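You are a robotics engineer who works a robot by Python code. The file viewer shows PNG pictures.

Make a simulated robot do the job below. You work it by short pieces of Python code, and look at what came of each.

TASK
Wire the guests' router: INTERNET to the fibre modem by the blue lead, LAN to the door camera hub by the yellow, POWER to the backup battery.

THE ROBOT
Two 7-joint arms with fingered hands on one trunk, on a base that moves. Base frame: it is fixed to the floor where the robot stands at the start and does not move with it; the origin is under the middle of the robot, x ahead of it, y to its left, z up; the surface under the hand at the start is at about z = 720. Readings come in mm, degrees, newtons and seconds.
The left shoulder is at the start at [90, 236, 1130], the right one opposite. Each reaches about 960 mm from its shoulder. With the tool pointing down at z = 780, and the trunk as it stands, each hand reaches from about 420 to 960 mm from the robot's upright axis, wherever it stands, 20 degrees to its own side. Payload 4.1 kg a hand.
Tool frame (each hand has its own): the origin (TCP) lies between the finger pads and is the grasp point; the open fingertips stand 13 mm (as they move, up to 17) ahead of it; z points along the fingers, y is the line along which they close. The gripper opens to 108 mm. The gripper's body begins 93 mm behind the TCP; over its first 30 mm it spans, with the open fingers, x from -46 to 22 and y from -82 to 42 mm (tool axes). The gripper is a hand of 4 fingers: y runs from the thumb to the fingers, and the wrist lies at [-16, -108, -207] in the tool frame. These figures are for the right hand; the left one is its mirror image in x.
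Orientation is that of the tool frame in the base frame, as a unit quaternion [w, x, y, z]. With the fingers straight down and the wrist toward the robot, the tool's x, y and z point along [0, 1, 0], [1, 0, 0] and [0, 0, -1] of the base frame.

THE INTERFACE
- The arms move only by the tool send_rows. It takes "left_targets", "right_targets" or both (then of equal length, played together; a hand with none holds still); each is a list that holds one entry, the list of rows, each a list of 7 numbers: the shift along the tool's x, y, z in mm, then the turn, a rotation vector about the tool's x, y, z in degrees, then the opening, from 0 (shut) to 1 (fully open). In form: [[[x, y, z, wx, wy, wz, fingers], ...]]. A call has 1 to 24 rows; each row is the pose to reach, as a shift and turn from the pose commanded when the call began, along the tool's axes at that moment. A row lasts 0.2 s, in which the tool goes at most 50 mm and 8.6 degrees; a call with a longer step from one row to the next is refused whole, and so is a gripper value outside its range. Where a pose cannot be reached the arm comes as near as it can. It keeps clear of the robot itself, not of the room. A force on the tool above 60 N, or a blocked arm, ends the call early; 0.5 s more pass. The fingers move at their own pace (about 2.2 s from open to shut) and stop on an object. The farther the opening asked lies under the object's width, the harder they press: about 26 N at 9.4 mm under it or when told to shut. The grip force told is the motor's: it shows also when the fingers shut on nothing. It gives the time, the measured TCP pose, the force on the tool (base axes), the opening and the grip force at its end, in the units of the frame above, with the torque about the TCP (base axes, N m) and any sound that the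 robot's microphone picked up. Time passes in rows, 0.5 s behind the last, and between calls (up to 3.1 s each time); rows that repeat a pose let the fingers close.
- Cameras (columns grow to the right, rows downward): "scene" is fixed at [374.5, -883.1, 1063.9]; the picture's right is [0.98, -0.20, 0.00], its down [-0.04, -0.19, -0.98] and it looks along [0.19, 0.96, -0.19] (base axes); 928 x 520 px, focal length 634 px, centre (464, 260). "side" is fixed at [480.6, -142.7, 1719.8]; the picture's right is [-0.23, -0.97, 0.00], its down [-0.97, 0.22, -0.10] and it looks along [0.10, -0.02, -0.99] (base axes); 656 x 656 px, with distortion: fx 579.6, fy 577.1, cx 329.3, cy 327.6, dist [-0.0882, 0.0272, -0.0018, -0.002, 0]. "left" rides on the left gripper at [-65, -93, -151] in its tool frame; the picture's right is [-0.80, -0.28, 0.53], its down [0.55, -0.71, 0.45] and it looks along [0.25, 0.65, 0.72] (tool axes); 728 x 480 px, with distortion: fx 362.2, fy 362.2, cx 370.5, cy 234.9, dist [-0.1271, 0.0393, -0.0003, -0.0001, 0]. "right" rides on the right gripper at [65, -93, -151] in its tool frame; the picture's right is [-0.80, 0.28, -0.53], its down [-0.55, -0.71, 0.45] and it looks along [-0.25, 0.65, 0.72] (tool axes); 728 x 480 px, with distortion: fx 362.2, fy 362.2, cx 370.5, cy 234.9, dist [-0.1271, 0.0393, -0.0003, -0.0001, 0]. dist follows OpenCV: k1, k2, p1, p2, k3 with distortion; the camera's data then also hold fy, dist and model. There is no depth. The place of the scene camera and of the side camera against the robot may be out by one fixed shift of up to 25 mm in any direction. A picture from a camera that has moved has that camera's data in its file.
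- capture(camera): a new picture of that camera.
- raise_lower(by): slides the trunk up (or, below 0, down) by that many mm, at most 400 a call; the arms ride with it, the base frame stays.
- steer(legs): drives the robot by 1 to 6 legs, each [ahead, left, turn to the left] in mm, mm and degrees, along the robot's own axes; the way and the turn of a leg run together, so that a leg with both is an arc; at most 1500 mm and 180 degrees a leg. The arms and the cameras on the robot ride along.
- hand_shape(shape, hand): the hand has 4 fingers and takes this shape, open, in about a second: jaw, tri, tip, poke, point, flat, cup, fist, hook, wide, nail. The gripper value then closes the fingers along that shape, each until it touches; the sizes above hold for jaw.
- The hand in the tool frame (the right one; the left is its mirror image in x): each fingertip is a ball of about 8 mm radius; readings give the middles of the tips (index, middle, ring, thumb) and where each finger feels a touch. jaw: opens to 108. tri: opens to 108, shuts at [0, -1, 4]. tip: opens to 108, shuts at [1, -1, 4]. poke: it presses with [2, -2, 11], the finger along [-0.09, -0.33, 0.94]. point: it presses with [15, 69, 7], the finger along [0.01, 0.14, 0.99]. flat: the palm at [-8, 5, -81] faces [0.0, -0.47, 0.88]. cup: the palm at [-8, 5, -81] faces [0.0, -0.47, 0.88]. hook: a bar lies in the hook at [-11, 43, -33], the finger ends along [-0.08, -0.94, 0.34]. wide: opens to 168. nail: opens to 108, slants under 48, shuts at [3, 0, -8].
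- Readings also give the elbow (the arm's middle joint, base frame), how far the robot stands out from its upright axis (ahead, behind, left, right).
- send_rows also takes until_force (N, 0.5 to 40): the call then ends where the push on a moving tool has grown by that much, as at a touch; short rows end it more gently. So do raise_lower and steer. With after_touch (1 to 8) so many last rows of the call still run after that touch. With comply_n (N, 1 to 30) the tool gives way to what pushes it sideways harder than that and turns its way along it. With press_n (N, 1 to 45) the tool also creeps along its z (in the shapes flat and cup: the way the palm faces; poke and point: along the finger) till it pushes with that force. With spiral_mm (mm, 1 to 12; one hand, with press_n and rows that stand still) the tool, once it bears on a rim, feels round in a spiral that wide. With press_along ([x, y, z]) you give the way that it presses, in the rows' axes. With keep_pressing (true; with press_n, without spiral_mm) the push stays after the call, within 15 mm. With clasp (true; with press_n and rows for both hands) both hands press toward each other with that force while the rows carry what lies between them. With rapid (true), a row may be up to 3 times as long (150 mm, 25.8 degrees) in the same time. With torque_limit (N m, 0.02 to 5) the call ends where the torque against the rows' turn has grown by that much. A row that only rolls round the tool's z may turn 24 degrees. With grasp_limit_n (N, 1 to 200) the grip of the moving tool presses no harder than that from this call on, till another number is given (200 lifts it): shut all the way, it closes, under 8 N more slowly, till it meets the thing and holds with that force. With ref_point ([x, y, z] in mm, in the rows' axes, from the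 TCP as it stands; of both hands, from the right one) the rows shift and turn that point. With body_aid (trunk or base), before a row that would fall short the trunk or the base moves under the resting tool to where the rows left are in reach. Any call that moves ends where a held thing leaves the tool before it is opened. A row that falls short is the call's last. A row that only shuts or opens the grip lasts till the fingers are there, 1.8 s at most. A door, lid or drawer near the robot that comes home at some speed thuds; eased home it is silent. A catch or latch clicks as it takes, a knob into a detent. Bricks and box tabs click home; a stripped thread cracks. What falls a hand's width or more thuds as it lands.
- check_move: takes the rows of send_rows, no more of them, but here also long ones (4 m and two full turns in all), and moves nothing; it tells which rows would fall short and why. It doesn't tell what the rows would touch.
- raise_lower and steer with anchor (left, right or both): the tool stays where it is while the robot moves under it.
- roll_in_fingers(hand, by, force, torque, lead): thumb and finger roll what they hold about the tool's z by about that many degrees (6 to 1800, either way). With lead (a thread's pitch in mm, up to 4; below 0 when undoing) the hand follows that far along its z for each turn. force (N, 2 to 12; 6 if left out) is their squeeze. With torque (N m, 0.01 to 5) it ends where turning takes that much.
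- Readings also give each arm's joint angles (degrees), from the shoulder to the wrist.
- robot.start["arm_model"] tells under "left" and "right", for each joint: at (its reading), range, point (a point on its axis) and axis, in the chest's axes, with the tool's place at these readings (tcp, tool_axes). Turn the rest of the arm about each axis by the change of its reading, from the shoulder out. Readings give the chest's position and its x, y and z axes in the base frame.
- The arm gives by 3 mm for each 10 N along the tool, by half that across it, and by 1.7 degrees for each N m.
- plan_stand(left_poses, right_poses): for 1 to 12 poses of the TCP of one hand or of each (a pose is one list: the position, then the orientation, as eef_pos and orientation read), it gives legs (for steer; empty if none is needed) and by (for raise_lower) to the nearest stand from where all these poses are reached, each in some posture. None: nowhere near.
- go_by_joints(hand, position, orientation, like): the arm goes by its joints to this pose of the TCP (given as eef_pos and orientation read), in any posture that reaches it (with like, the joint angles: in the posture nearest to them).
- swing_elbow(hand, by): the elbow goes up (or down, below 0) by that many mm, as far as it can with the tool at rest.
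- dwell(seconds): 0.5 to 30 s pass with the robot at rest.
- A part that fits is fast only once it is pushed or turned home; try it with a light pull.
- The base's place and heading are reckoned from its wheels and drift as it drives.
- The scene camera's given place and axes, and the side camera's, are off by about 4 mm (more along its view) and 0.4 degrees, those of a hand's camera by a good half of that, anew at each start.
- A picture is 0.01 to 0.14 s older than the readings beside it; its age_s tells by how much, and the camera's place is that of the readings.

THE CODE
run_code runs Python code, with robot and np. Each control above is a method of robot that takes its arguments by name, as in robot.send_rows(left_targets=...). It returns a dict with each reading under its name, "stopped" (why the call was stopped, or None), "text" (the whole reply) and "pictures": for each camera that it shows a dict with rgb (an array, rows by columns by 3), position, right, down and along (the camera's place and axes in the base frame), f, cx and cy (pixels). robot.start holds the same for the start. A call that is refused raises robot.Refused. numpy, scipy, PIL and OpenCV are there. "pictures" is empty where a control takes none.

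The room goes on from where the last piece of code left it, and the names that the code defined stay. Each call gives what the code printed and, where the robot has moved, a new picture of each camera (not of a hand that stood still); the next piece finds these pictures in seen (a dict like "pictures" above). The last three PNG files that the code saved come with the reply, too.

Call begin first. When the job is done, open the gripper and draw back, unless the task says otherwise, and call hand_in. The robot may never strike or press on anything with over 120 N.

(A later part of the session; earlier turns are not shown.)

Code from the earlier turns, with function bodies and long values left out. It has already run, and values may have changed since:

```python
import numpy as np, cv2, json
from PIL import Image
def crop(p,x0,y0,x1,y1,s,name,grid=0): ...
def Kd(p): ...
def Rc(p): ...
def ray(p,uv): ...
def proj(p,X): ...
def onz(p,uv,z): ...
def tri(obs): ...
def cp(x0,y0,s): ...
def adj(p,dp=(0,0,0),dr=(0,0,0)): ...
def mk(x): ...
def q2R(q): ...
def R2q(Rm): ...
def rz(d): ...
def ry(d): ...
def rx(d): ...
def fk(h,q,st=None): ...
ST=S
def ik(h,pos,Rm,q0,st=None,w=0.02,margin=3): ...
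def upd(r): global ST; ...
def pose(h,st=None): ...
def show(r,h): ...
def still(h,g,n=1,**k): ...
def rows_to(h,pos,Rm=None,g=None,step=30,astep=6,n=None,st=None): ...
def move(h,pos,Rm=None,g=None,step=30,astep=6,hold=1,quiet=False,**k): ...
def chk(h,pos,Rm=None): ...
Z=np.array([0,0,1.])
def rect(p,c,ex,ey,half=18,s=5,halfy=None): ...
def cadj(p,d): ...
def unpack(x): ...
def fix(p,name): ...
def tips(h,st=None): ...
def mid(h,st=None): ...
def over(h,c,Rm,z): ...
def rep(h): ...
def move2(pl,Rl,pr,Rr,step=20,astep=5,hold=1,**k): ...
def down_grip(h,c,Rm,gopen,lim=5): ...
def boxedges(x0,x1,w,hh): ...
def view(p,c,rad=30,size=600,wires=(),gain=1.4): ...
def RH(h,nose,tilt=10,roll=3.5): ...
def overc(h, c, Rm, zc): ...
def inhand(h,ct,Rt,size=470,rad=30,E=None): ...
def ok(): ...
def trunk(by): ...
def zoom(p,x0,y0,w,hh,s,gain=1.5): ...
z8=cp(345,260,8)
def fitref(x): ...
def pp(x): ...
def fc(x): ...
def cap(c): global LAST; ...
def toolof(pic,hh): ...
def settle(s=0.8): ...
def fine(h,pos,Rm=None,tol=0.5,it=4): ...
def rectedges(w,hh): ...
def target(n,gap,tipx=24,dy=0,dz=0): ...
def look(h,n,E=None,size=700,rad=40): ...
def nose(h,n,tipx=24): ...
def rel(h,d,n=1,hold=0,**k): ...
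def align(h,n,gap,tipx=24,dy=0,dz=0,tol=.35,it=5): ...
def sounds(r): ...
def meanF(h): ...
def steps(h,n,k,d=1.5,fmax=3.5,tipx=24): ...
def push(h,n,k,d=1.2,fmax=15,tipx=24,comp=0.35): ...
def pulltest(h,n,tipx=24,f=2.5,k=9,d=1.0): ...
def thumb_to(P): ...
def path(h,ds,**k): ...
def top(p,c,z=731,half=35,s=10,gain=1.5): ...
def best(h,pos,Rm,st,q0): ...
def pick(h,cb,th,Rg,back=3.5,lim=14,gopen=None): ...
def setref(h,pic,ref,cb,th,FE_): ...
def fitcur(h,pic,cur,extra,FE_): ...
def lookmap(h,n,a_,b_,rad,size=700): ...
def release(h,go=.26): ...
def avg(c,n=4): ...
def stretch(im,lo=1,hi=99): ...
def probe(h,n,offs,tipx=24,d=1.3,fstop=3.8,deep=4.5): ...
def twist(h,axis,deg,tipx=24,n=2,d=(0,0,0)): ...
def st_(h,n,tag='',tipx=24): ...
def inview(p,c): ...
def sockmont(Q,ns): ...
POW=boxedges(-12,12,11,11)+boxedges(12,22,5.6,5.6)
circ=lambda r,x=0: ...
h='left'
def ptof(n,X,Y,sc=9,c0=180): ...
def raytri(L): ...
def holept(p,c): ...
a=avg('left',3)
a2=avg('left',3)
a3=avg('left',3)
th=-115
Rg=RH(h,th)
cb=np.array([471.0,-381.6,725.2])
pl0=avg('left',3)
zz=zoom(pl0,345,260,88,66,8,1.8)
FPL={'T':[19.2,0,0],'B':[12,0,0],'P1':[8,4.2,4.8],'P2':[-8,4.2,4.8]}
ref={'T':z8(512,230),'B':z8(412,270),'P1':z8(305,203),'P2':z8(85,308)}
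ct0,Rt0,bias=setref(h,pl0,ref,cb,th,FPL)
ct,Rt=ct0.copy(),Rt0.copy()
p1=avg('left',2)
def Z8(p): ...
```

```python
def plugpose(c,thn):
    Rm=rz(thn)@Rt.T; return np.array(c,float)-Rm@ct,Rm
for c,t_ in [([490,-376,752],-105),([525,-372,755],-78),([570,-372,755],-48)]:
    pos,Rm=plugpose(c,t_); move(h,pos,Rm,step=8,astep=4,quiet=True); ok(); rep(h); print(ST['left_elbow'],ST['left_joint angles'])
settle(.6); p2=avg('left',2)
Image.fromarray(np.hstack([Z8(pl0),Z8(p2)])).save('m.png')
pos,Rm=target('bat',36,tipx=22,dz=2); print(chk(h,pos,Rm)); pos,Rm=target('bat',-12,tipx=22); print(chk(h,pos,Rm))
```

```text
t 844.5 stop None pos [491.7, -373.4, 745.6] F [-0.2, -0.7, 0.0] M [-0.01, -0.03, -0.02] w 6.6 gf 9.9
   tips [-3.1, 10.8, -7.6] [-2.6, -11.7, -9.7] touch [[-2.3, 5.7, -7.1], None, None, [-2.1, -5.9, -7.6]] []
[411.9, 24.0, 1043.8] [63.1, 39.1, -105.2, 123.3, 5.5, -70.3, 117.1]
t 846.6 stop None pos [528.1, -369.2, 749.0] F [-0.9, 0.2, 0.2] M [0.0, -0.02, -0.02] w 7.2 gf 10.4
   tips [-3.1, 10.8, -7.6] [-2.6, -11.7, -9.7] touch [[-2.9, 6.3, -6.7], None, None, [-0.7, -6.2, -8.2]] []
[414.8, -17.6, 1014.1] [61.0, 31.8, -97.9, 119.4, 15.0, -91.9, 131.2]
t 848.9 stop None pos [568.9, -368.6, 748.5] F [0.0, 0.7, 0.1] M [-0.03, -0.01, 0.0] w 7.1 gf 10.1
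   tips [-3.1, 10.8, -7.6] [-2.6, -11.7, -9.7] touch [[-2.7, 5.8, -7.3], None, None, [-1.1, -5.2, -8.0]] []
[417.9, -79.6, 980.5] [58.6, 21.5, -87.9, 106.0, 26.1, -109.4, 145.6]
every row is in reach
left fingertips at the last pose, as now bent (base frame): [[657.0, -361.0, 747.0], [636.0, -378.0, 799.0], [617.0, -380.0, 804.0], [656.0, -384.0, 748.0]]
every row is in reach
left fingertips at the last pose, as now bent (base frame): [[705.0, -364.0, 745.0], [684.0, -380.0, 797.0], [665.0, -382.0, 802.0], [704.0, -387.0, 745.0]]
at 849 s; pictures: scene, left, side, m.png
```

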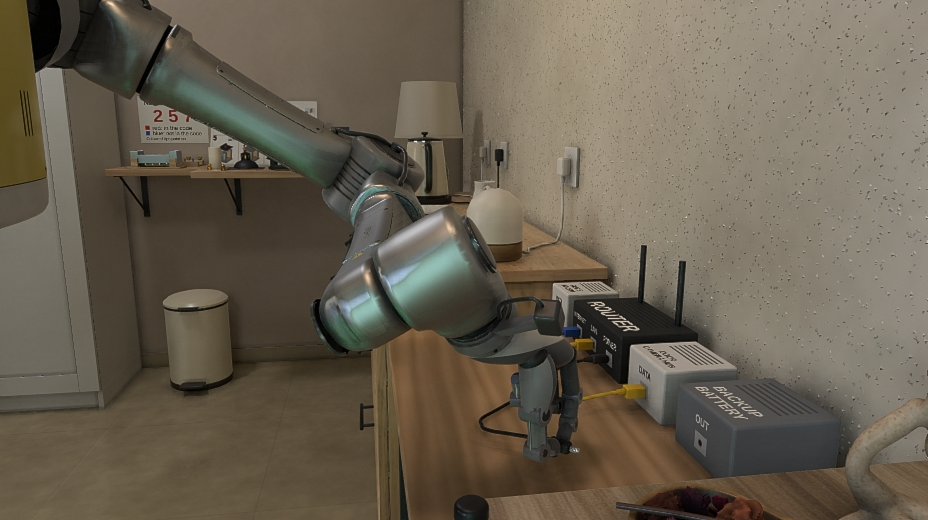

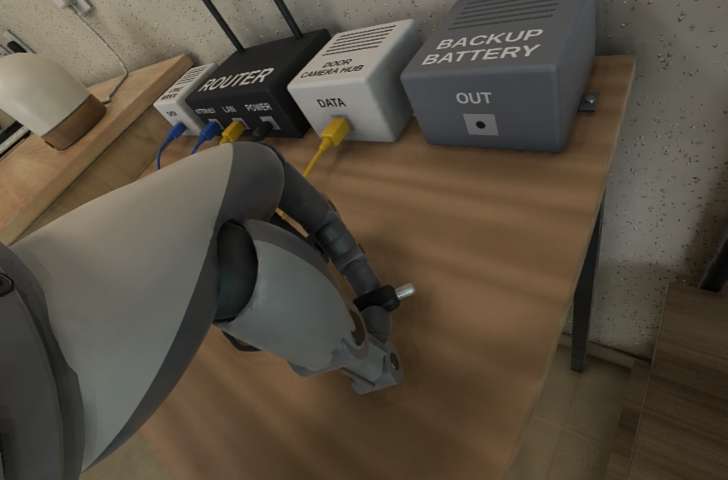

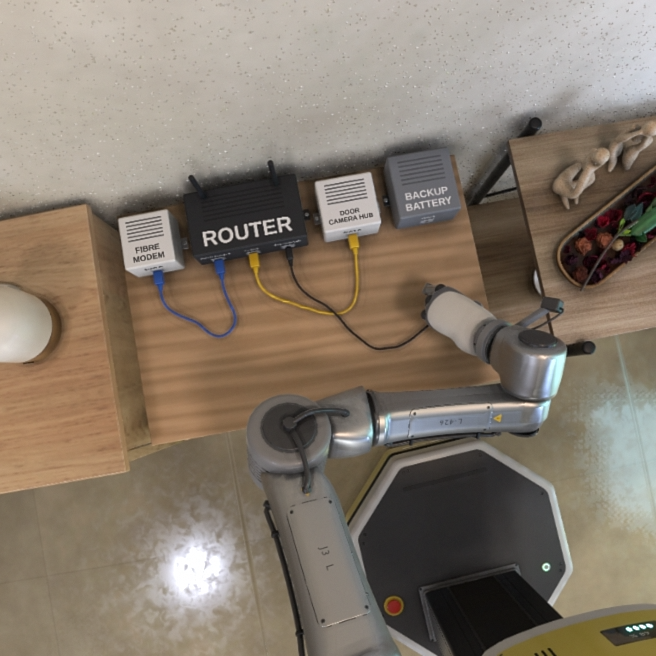

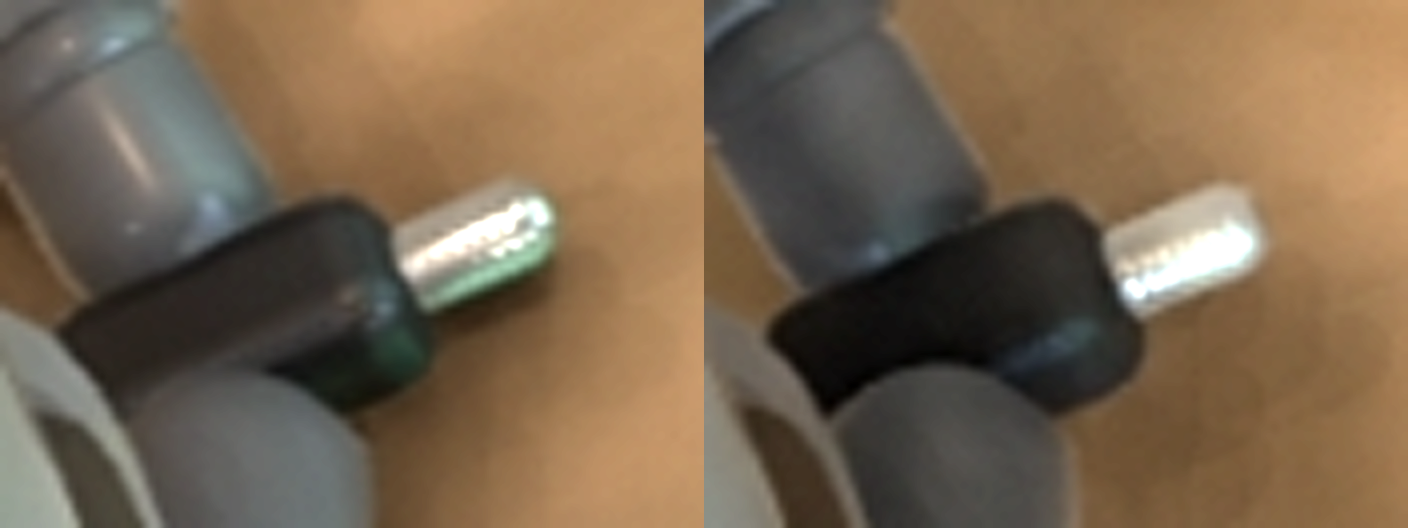

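```python
pos,Rm=plugpose([615,-372,753],-22); move(h,pos,Rm,step=8,astep=4,quiet=True); ok(); print(ST['left_elbow'],ST['left_joint angles'])
pos,Rm=target('bat',36,tipx=22,dz=2); move(h,pos,Rm,step=8,astep=4); ok(); settle(1.0); rep(h); print(ST['left_elbow'],ST['left_joint angles'])
print(nose(h,'bat',22))
p3=avg('left',3); s3=avg('scene',4)
Image.fromarray(np.hstack([Z8(pl0),Z8(p3)])).save('m.png')
Image.fromarray(look(h,'bat',E=POW,rad=45)).save('l.png')
```

```text
[424.0, -142.9, 984.7] [61.2, 13.1, -81.5, 87.8, 38.2, -115.4, 158.9]
t 853.5 stop None pos [656.0, -369.3, 739.5] F [0.1, 0.0, -0.2] M [0.0, 0.0, 0.02] w 6.8 gf 9.7
   err [-0.09 -1.57 -0.42] [-0.02  0.09  0.  ]
t 854.6 stop None pos [656.6, -371.2, 739.0] F [-0.3, -0.3, -0.3] M [0.02, 0.0, -0.01] w 6.5 gf 10.2
   tips [-2.9, 9.7, -7.3] [-2.6, -11.7, -9.7] touch [[-2.3, 6.2, -6.9], None, None, [-1.9, -6.7, -7.6]] []
[422.2, -207.2, 994.4] [64.2, 3.8, -76.3, 63.5, 43.7, -114.8, 164.6]
(array([-35.31,  -0.35,   1.96]), array([-0.08, -0.09, -0.13]))
at 855 s; pictures: scene, left, side, m.png, l.png
```

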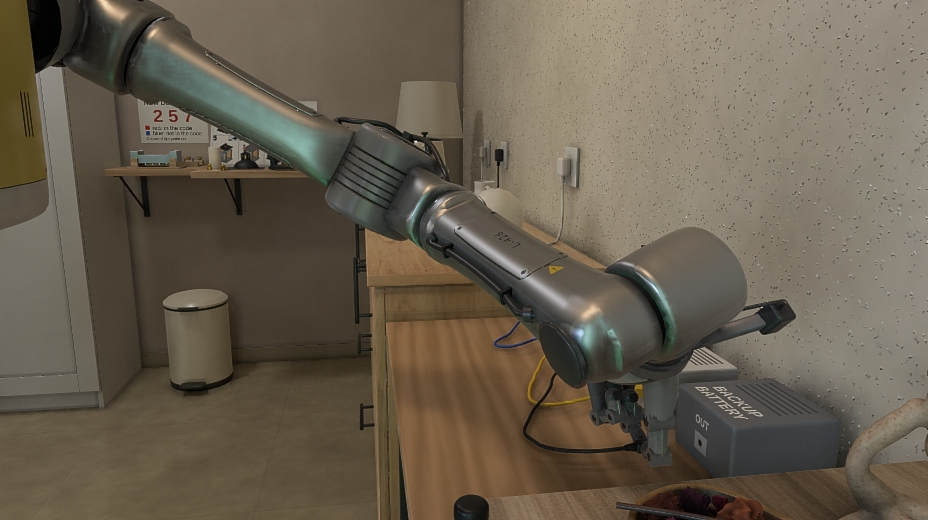

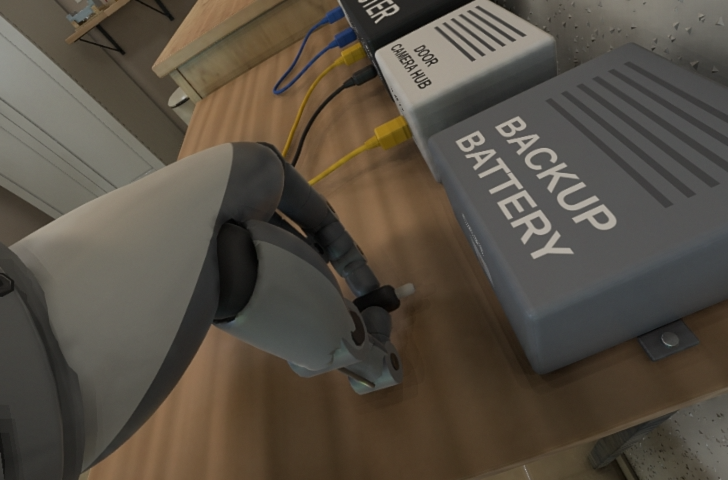

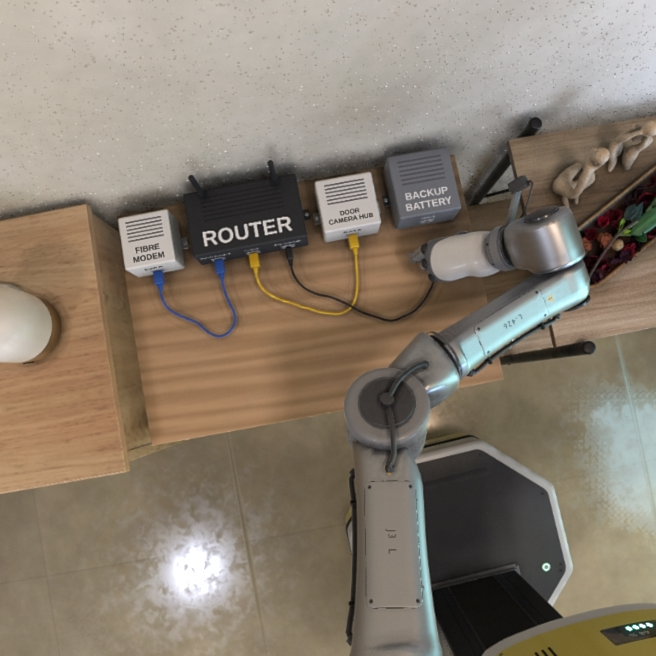

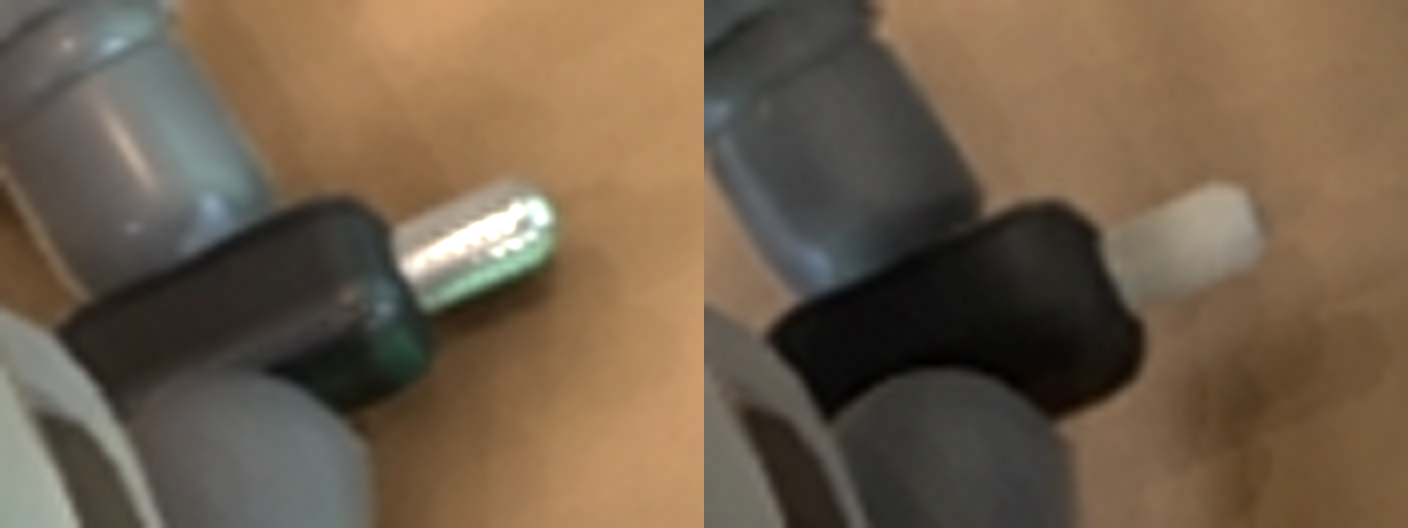

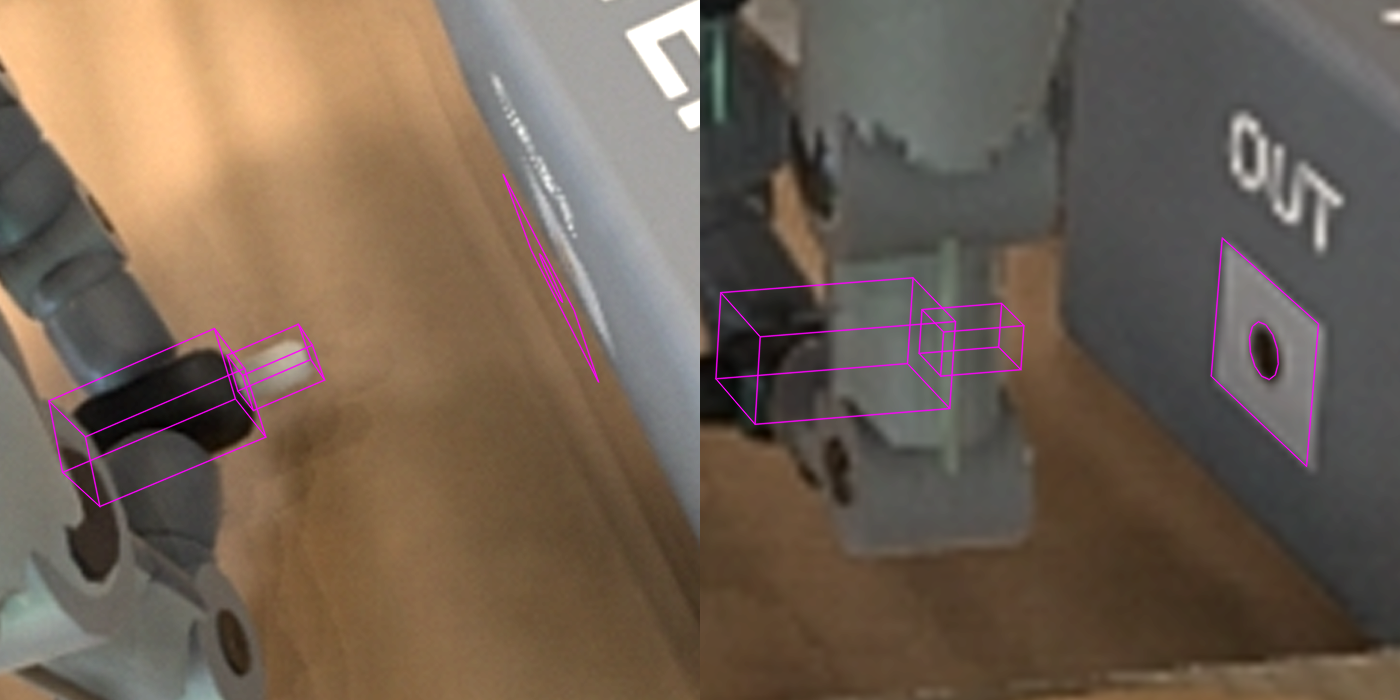

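```python
r=upd(robot.swing_elbow(hand='left',by=35)); print(r['stopped'],ST['left_elbow'],ST['left_joint angles'])
still(h,0,4,grasp_limit_n=28); rep(h)
pos,Rm=target('bat',18,tipx=22,dy=-.5,dz=-.3); move(h,pos,Rm,step=6); ok(); settle(1.0); print(nose(h,'bat',22),ST['left_joint angles'])
p4=avg('left',3)
L1=look(h,'bat',E=POW,rad=35)
pos,Rm=target('bat',5,tipx=22,dy=-.5,dz=-.3); move(h,pos,Rm,step=4); ok(); settle(1.0); print(nose(h,'bat',22),ST['left_joint angles'],meanF(h))
Image.fromarray(np.hstack([Z8(pl0),Z8(p4)])).save('m.png')
Image.fromarray(np.vstack([L1,look(h,'bat',E=POW,rad=35)])).save('l.png')
```

```text
None [439.8, -203.6, 1032.9] [71.0, 6.0, -87.0, 65.6, 57.9, -109.1, 171.1]
t 856.9 stop None pos [656.1, -371.2, 738.9] F [0.1, 0.0, 0.0] M [-0.01, 0.0, 0.01] w 6.9 gf 11.8
   tips [-3.1, 10.2, -6.3] [-2.6, -11.7, -9.7] touch [[-2.8, 4.5, -7.9], None, None, [-2.2, -6.6, -8.5]] []
t 858.1 stop None pos [674.7, -371.3, 737.2] F [0.1, 0.5, -1.0] M [-0.01, 0.07, 0.02] w 6.9 gf 12.0
   err [-0.83 -0.82 -0.42] [0.32 0.09 0.03]
(array([-17.11,   0.18,   0.17]), array([-0.31, -0.11, -0.03])) [71.7, 4.1, -87.6, 59.6, 57.3, -106.4, 167.5]
t 860.9 stop None pos [686.3, -373.2, 736.8] F [0.7, 0.9, -0.4] M [-0.03, 0.0, -0.02] w 6.9 gf 11.6
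   err [ 0.56  0.54 -0.02] [-0.15  0.32  0.11]
(array([-5.58, -1.13, -0.26]), array([ 0.17, -0.31, -0.11])) [72.5, 1.9, -88.3, 54.0, 57.3, -104.8, 164.6] [ 0.03  0.11 -0.2 ]
at 862 s; pictures: scene, left, side, m.png, l.png
```

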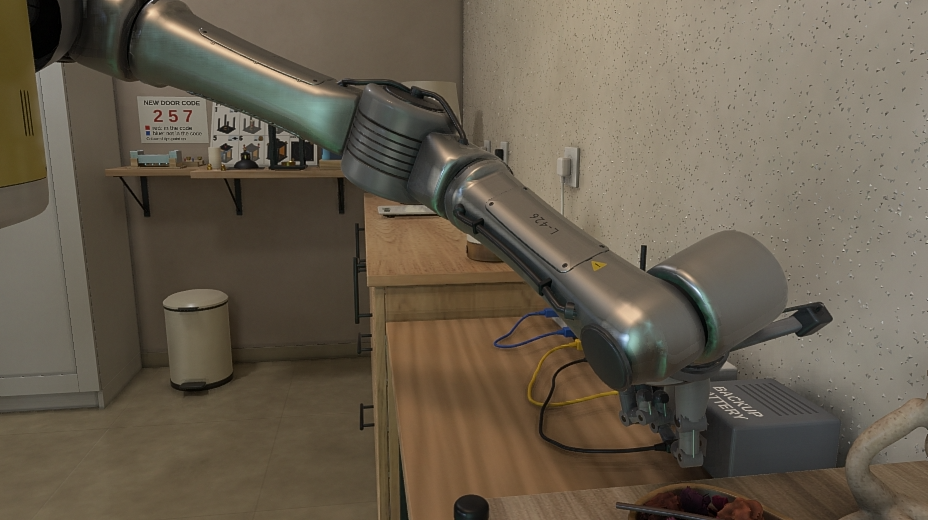

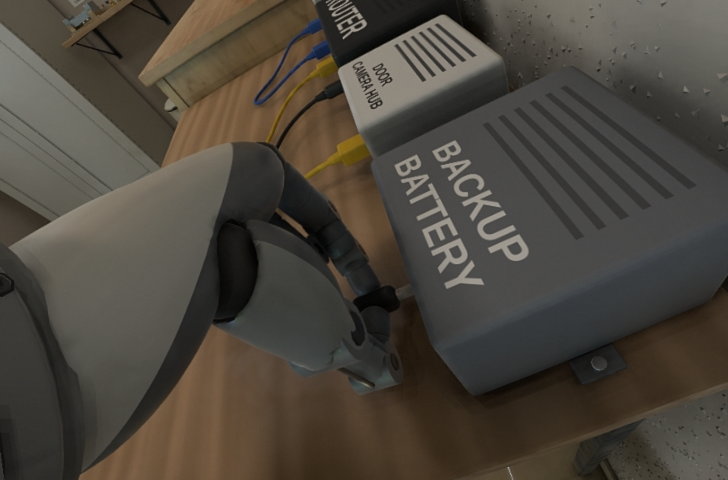

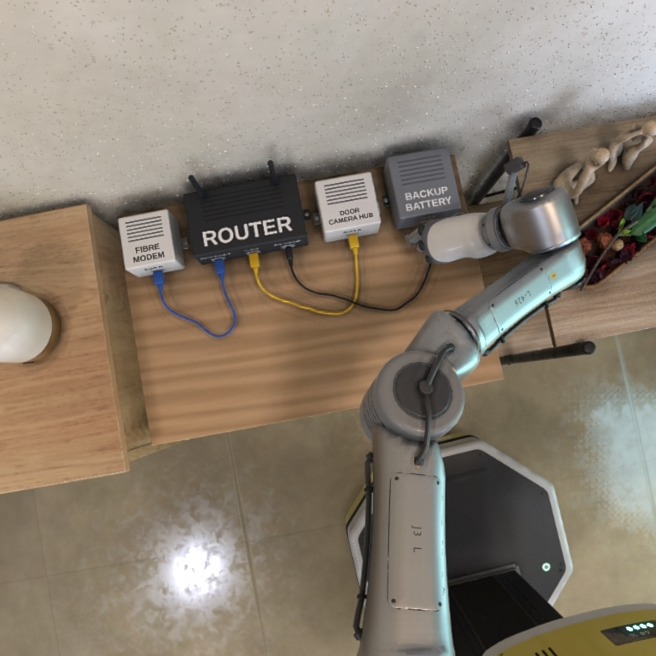

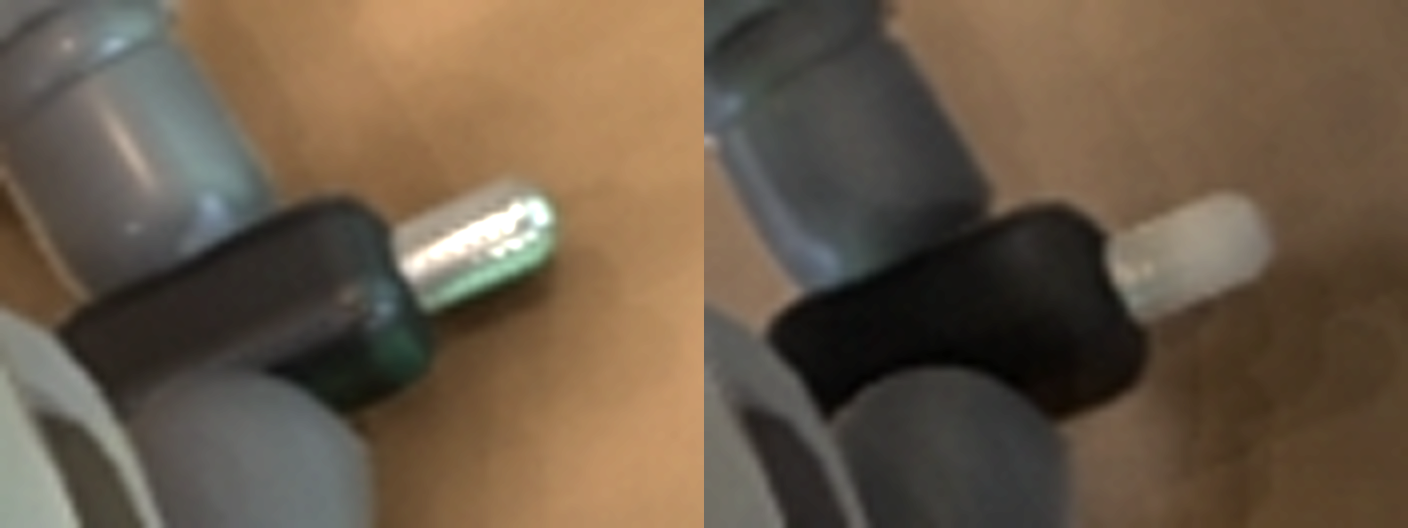

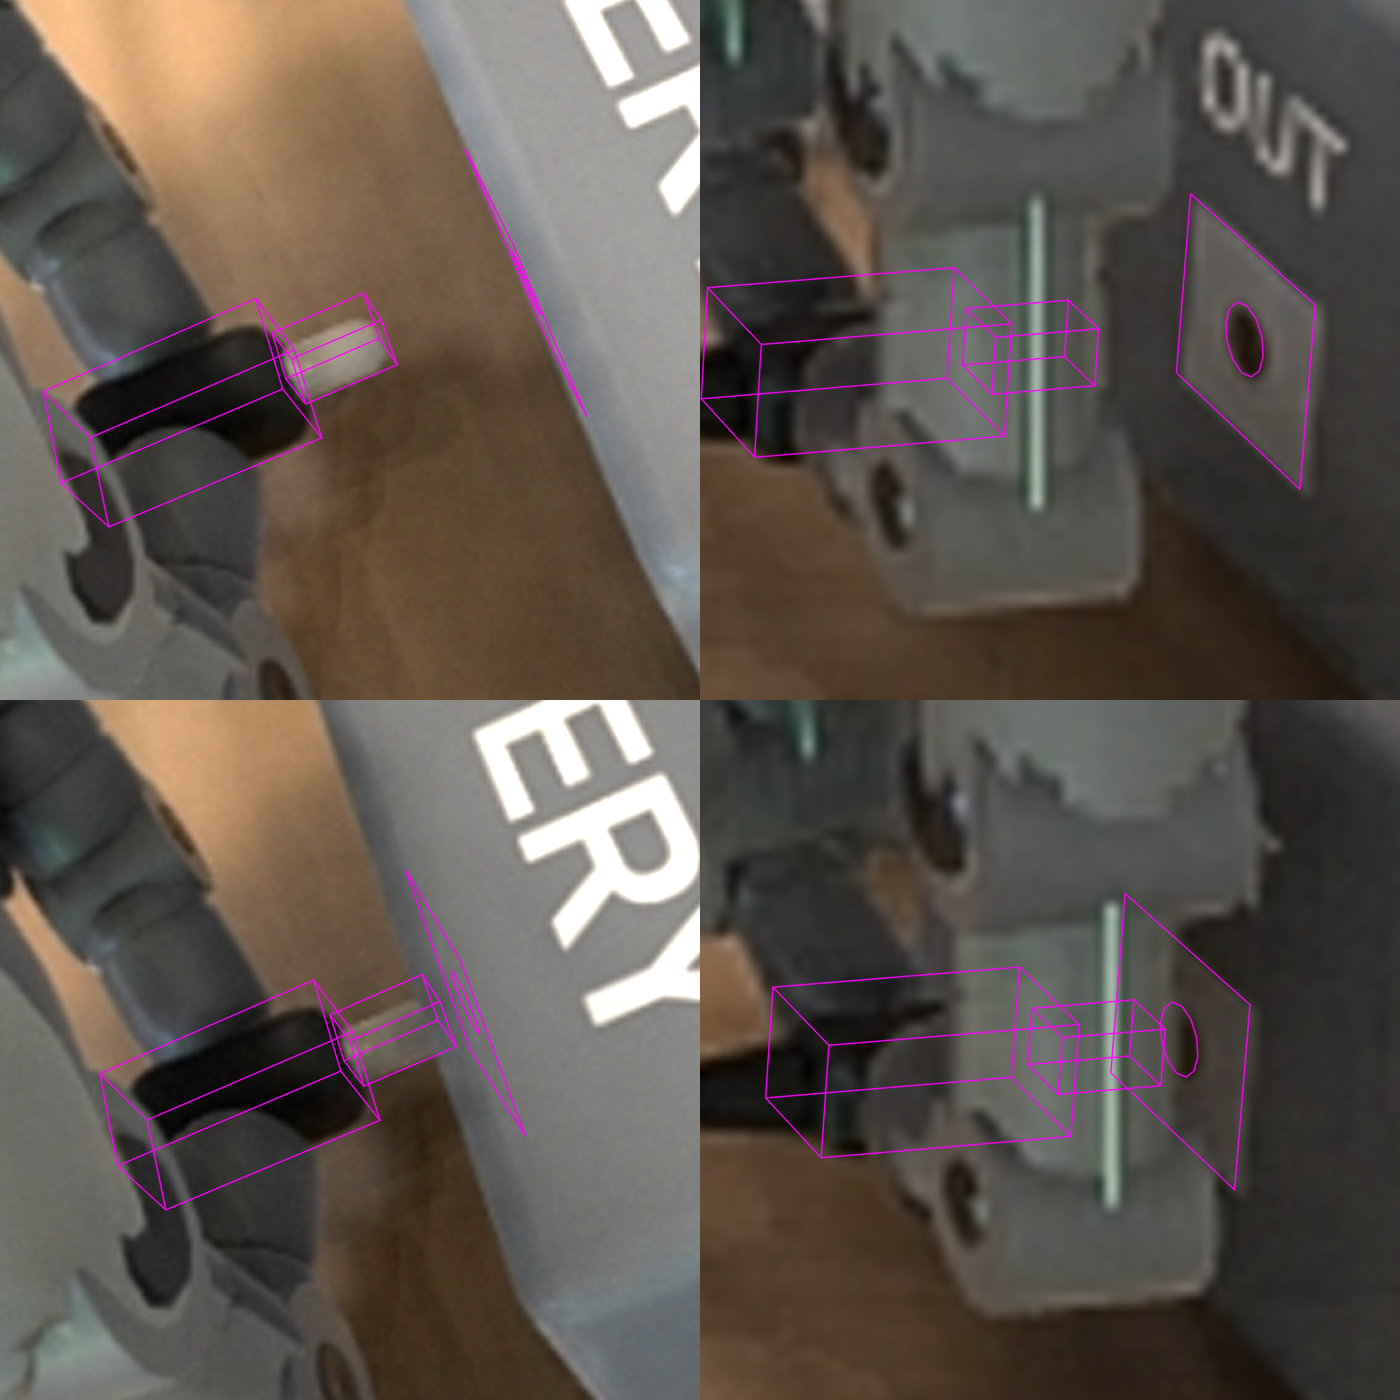

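```python
okk=probe(h,'bat',[(0.4,0.2)],tipx=22,d=1.2,deep=4.0); print(okk)
Image.fromarray(look(h,'bat',E=POW,rad=35)).save('l.png')
```

```text
[0.4 0.2] [-3.18 -0.93  0.14] F [ 0.22  0.37 -0.2 ] gf 11.6 None []
[0.4 0.2] [-2.07 -1.28 -0.56] F [-0.02  0.01 -0.42] gf 11.5 None []
[0.4 0.2] [-2.62 -0.1  -0.46] F [ 0.1  -0.02  0.21] gf 11.8 None []
[0.4 0.2] [-0.12  0.   -2.16] F [-0.95  0.35  0.3 ] gf 12.0 None []
[0.4 0.2] [ 1.18 -0.04 -0.26] F [-2.04 -0.23 -0.07] gf 12.8 None []
[0.4 0.2] [2.18 0.1  0.24] F [-2.56 -0.23 -0.19] gf 25.8 None []
[0.4 0.2] [ 2.58  0.01 -0.06] F [-5.18 -0.35 -0.14] gf 26.5 None []
False
at 877 s; pictures: scene, left, side, l.png
```

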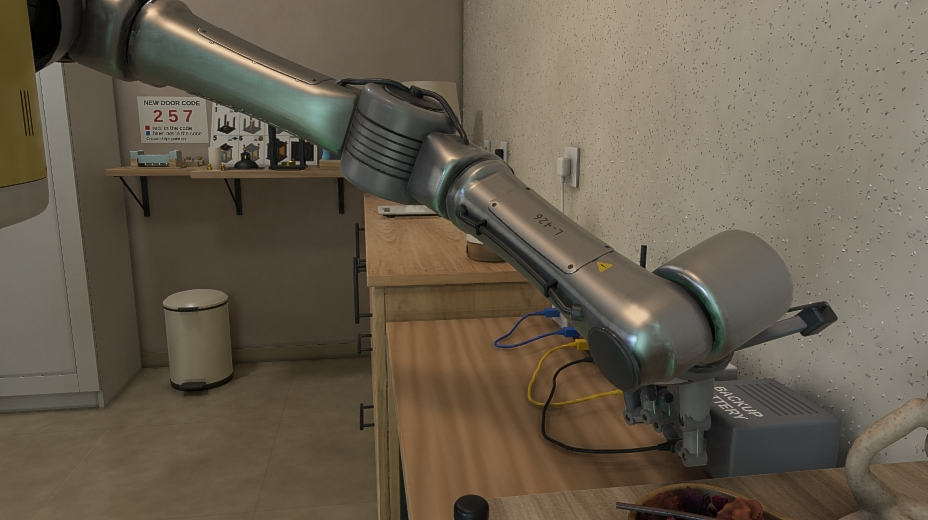

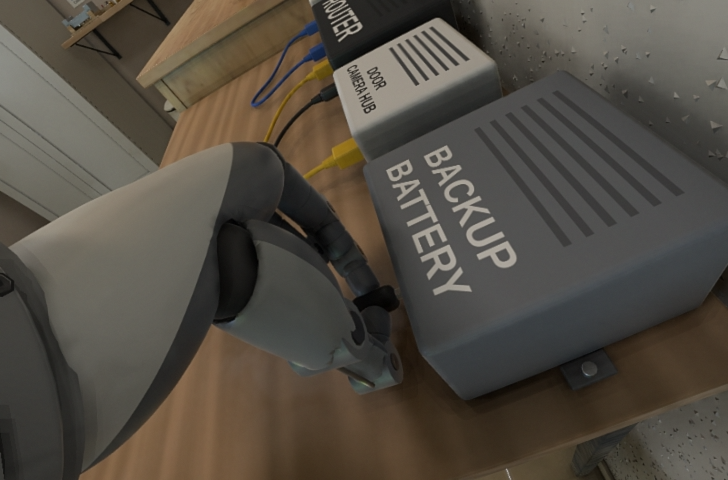

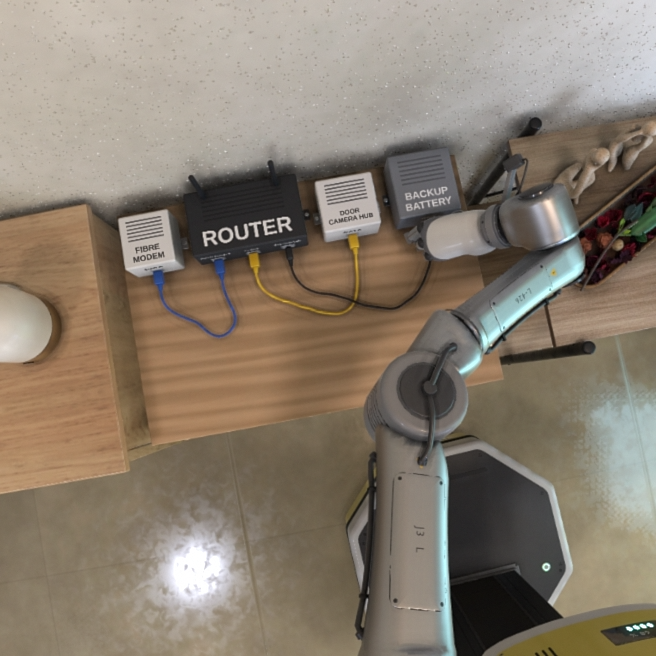

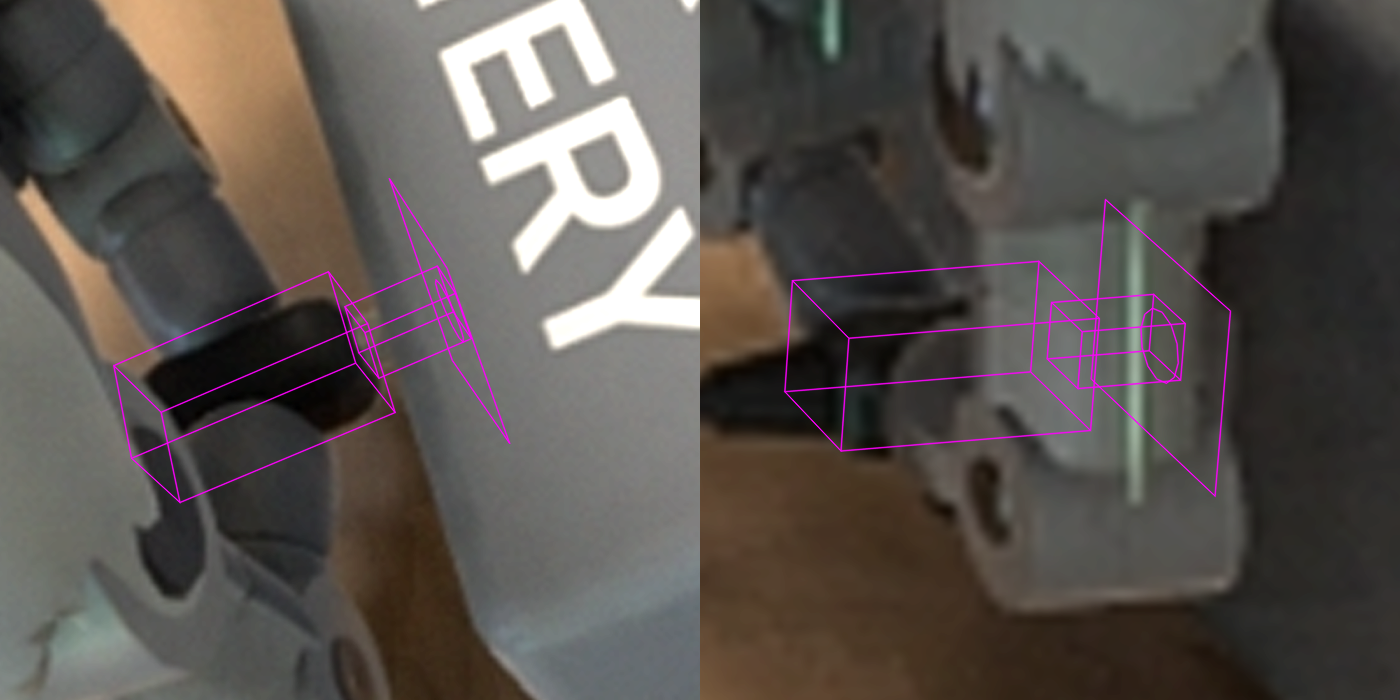

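```python
pos,Rm=target('bat',25,tipx=22,dy=0,dz=0); move(h,pos,Rm,step=6); ok(); settle(.8)
def both(rad=30,size=600):
    a_=avg('left',2); b_=avg('scene',5); p1,R1=toolof(a_,h); c=p1+R1@ct
    w=[(POW,c,R1@Rt)]
    T=tips(h)
    ims=[]
    for p in (a_,b_):
        im,f=view(p,c,wires=w,size=size,rad=rad,gain=1.7)[:2]; ims.append(im)
    return np.hstack(ims),a_,b_
i1,la1,sb1=both()
pos,Rm=plugpose([640,-372,750],-35); move(h,pos,Rm,step=8,astep=4); ok(); settle(1.0)
i2,la2,sb2=both()
Image.fromarray(np.vstack([i1,i2])).save('l.png')
Image.fromarray(np.hstack([Z8(pl0),Z8(la2)])).save('m.png')
```

```text
t 878.4 stop None pos [666.8, -370.2, 738.6] F [0.1, 1.0, -0.7] M [-0.01, 0.0, 0.0] w 7.3 gf 11.8
   err [ 0.1  -1.13 -1.52] [-0.38 -0.15  0.19]
t 881.7 stop None pos [637.0, -370.8, 742.8] F [1.1, -0.3, 0.3] M [-0.01, 0.01, -0.02] w 6.7 gf 11.8
   err [2.06 1.81 0.69] [ 0.36 -0.2  -0.11]
at 883 s; pictures: scene, left, side, l.png, m.png
```

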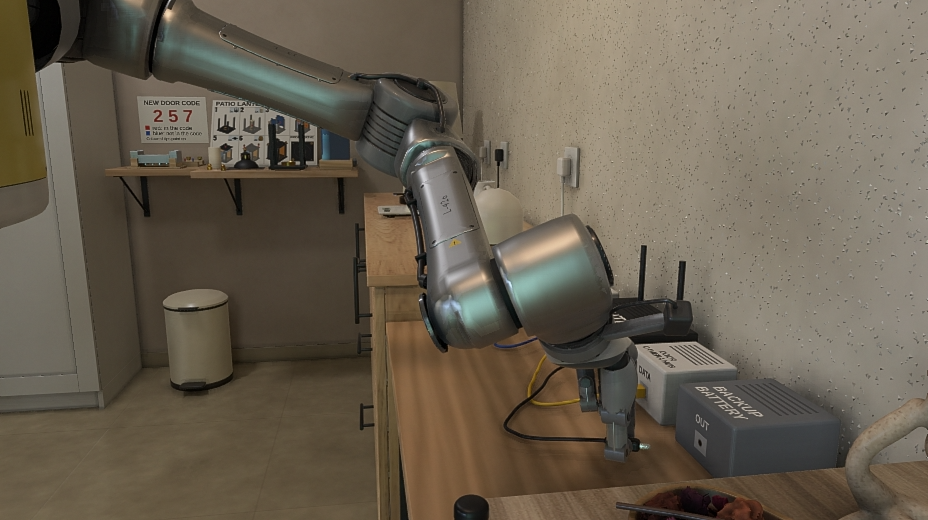

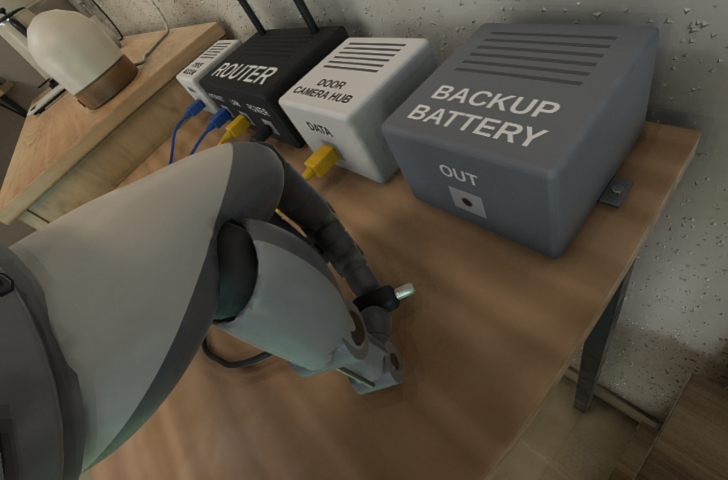

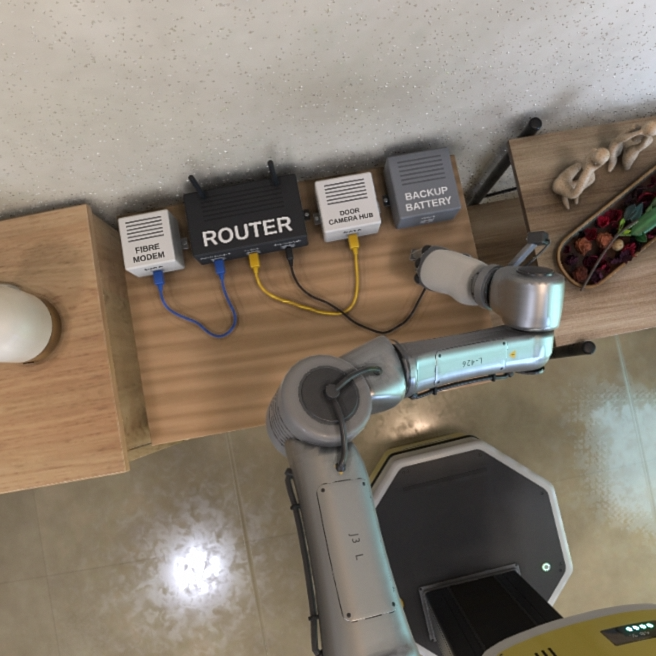

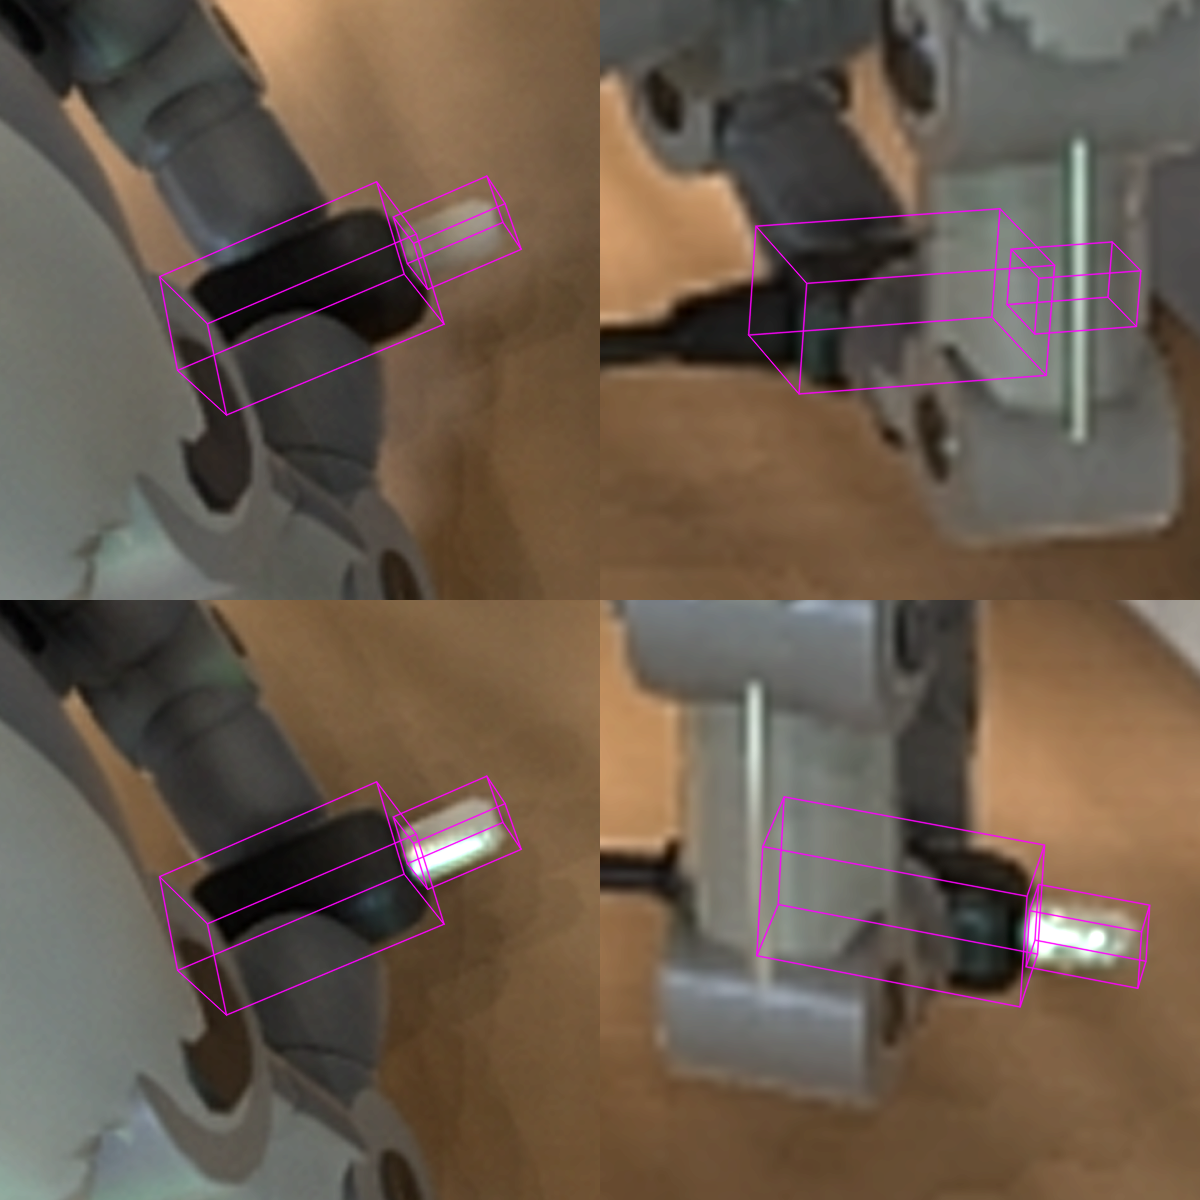

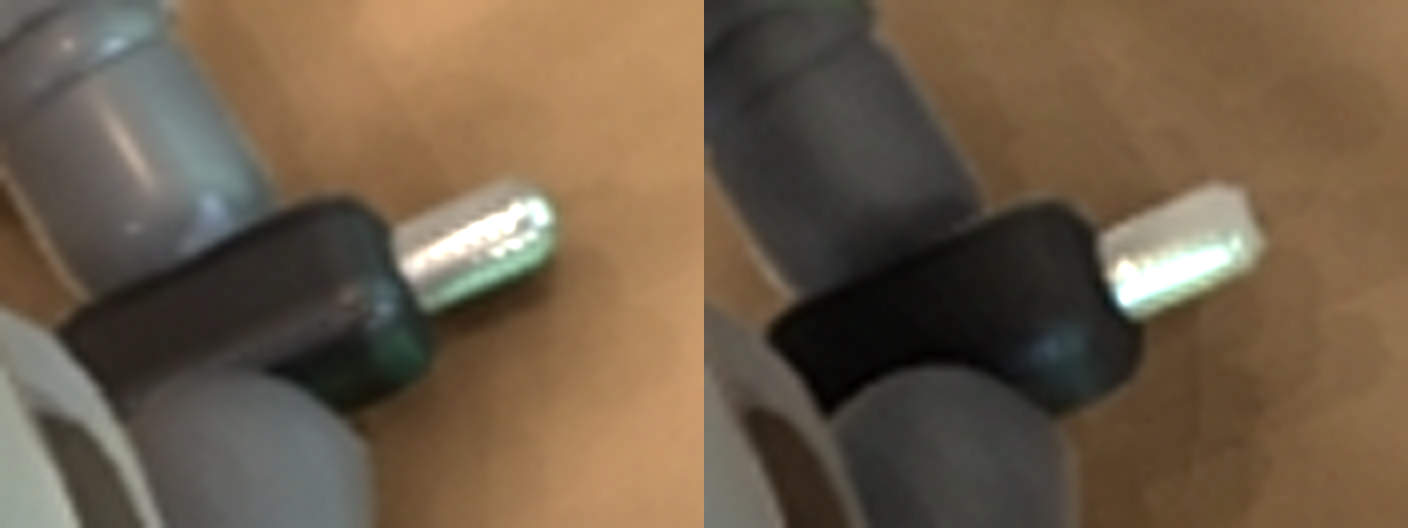

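```python
V=[(la2,sb2)]
for c,t_ in [([650,-372,746],-28),([645,-368,748],-45),([640,-372,746],-60),([638,-372,748],-75)]:
    pos,Rm=plugpose(c,t_); move(h,pos,Rm,step=8,astep=4,quiet=True); ok(); settle(1.0)
    V.append((avg('left',1),avg('scene',5)))
ims=[];MAPS=[]
for a_,b_ in V:
    p1,R1=toolof(a_,h); c=p1+R1@(ct+Rt@[12,0,0])
    im,f=view(b_,c,size=380,rad=19,gain=1.3); MAPS.append(f)
    im2=view(b_,c,size=380,rad=19,gain=1.3,wires=[([(np.array([-25,0,0.]),np.array([22,0,0.])),(np.array([22,0,-3.]),np.array([22,0,3.])),(np.array([12,0,-3.]),np.array([12,0,3.]))],p1+R1@ct,R1@Rt)])[0]
    ims.append(np.vstack([im,im2]))
Image.fromarray(np.hstack(ims)).save('l.png')
```

```text
at 893 s; pictures: scene, left, side, l.png
```

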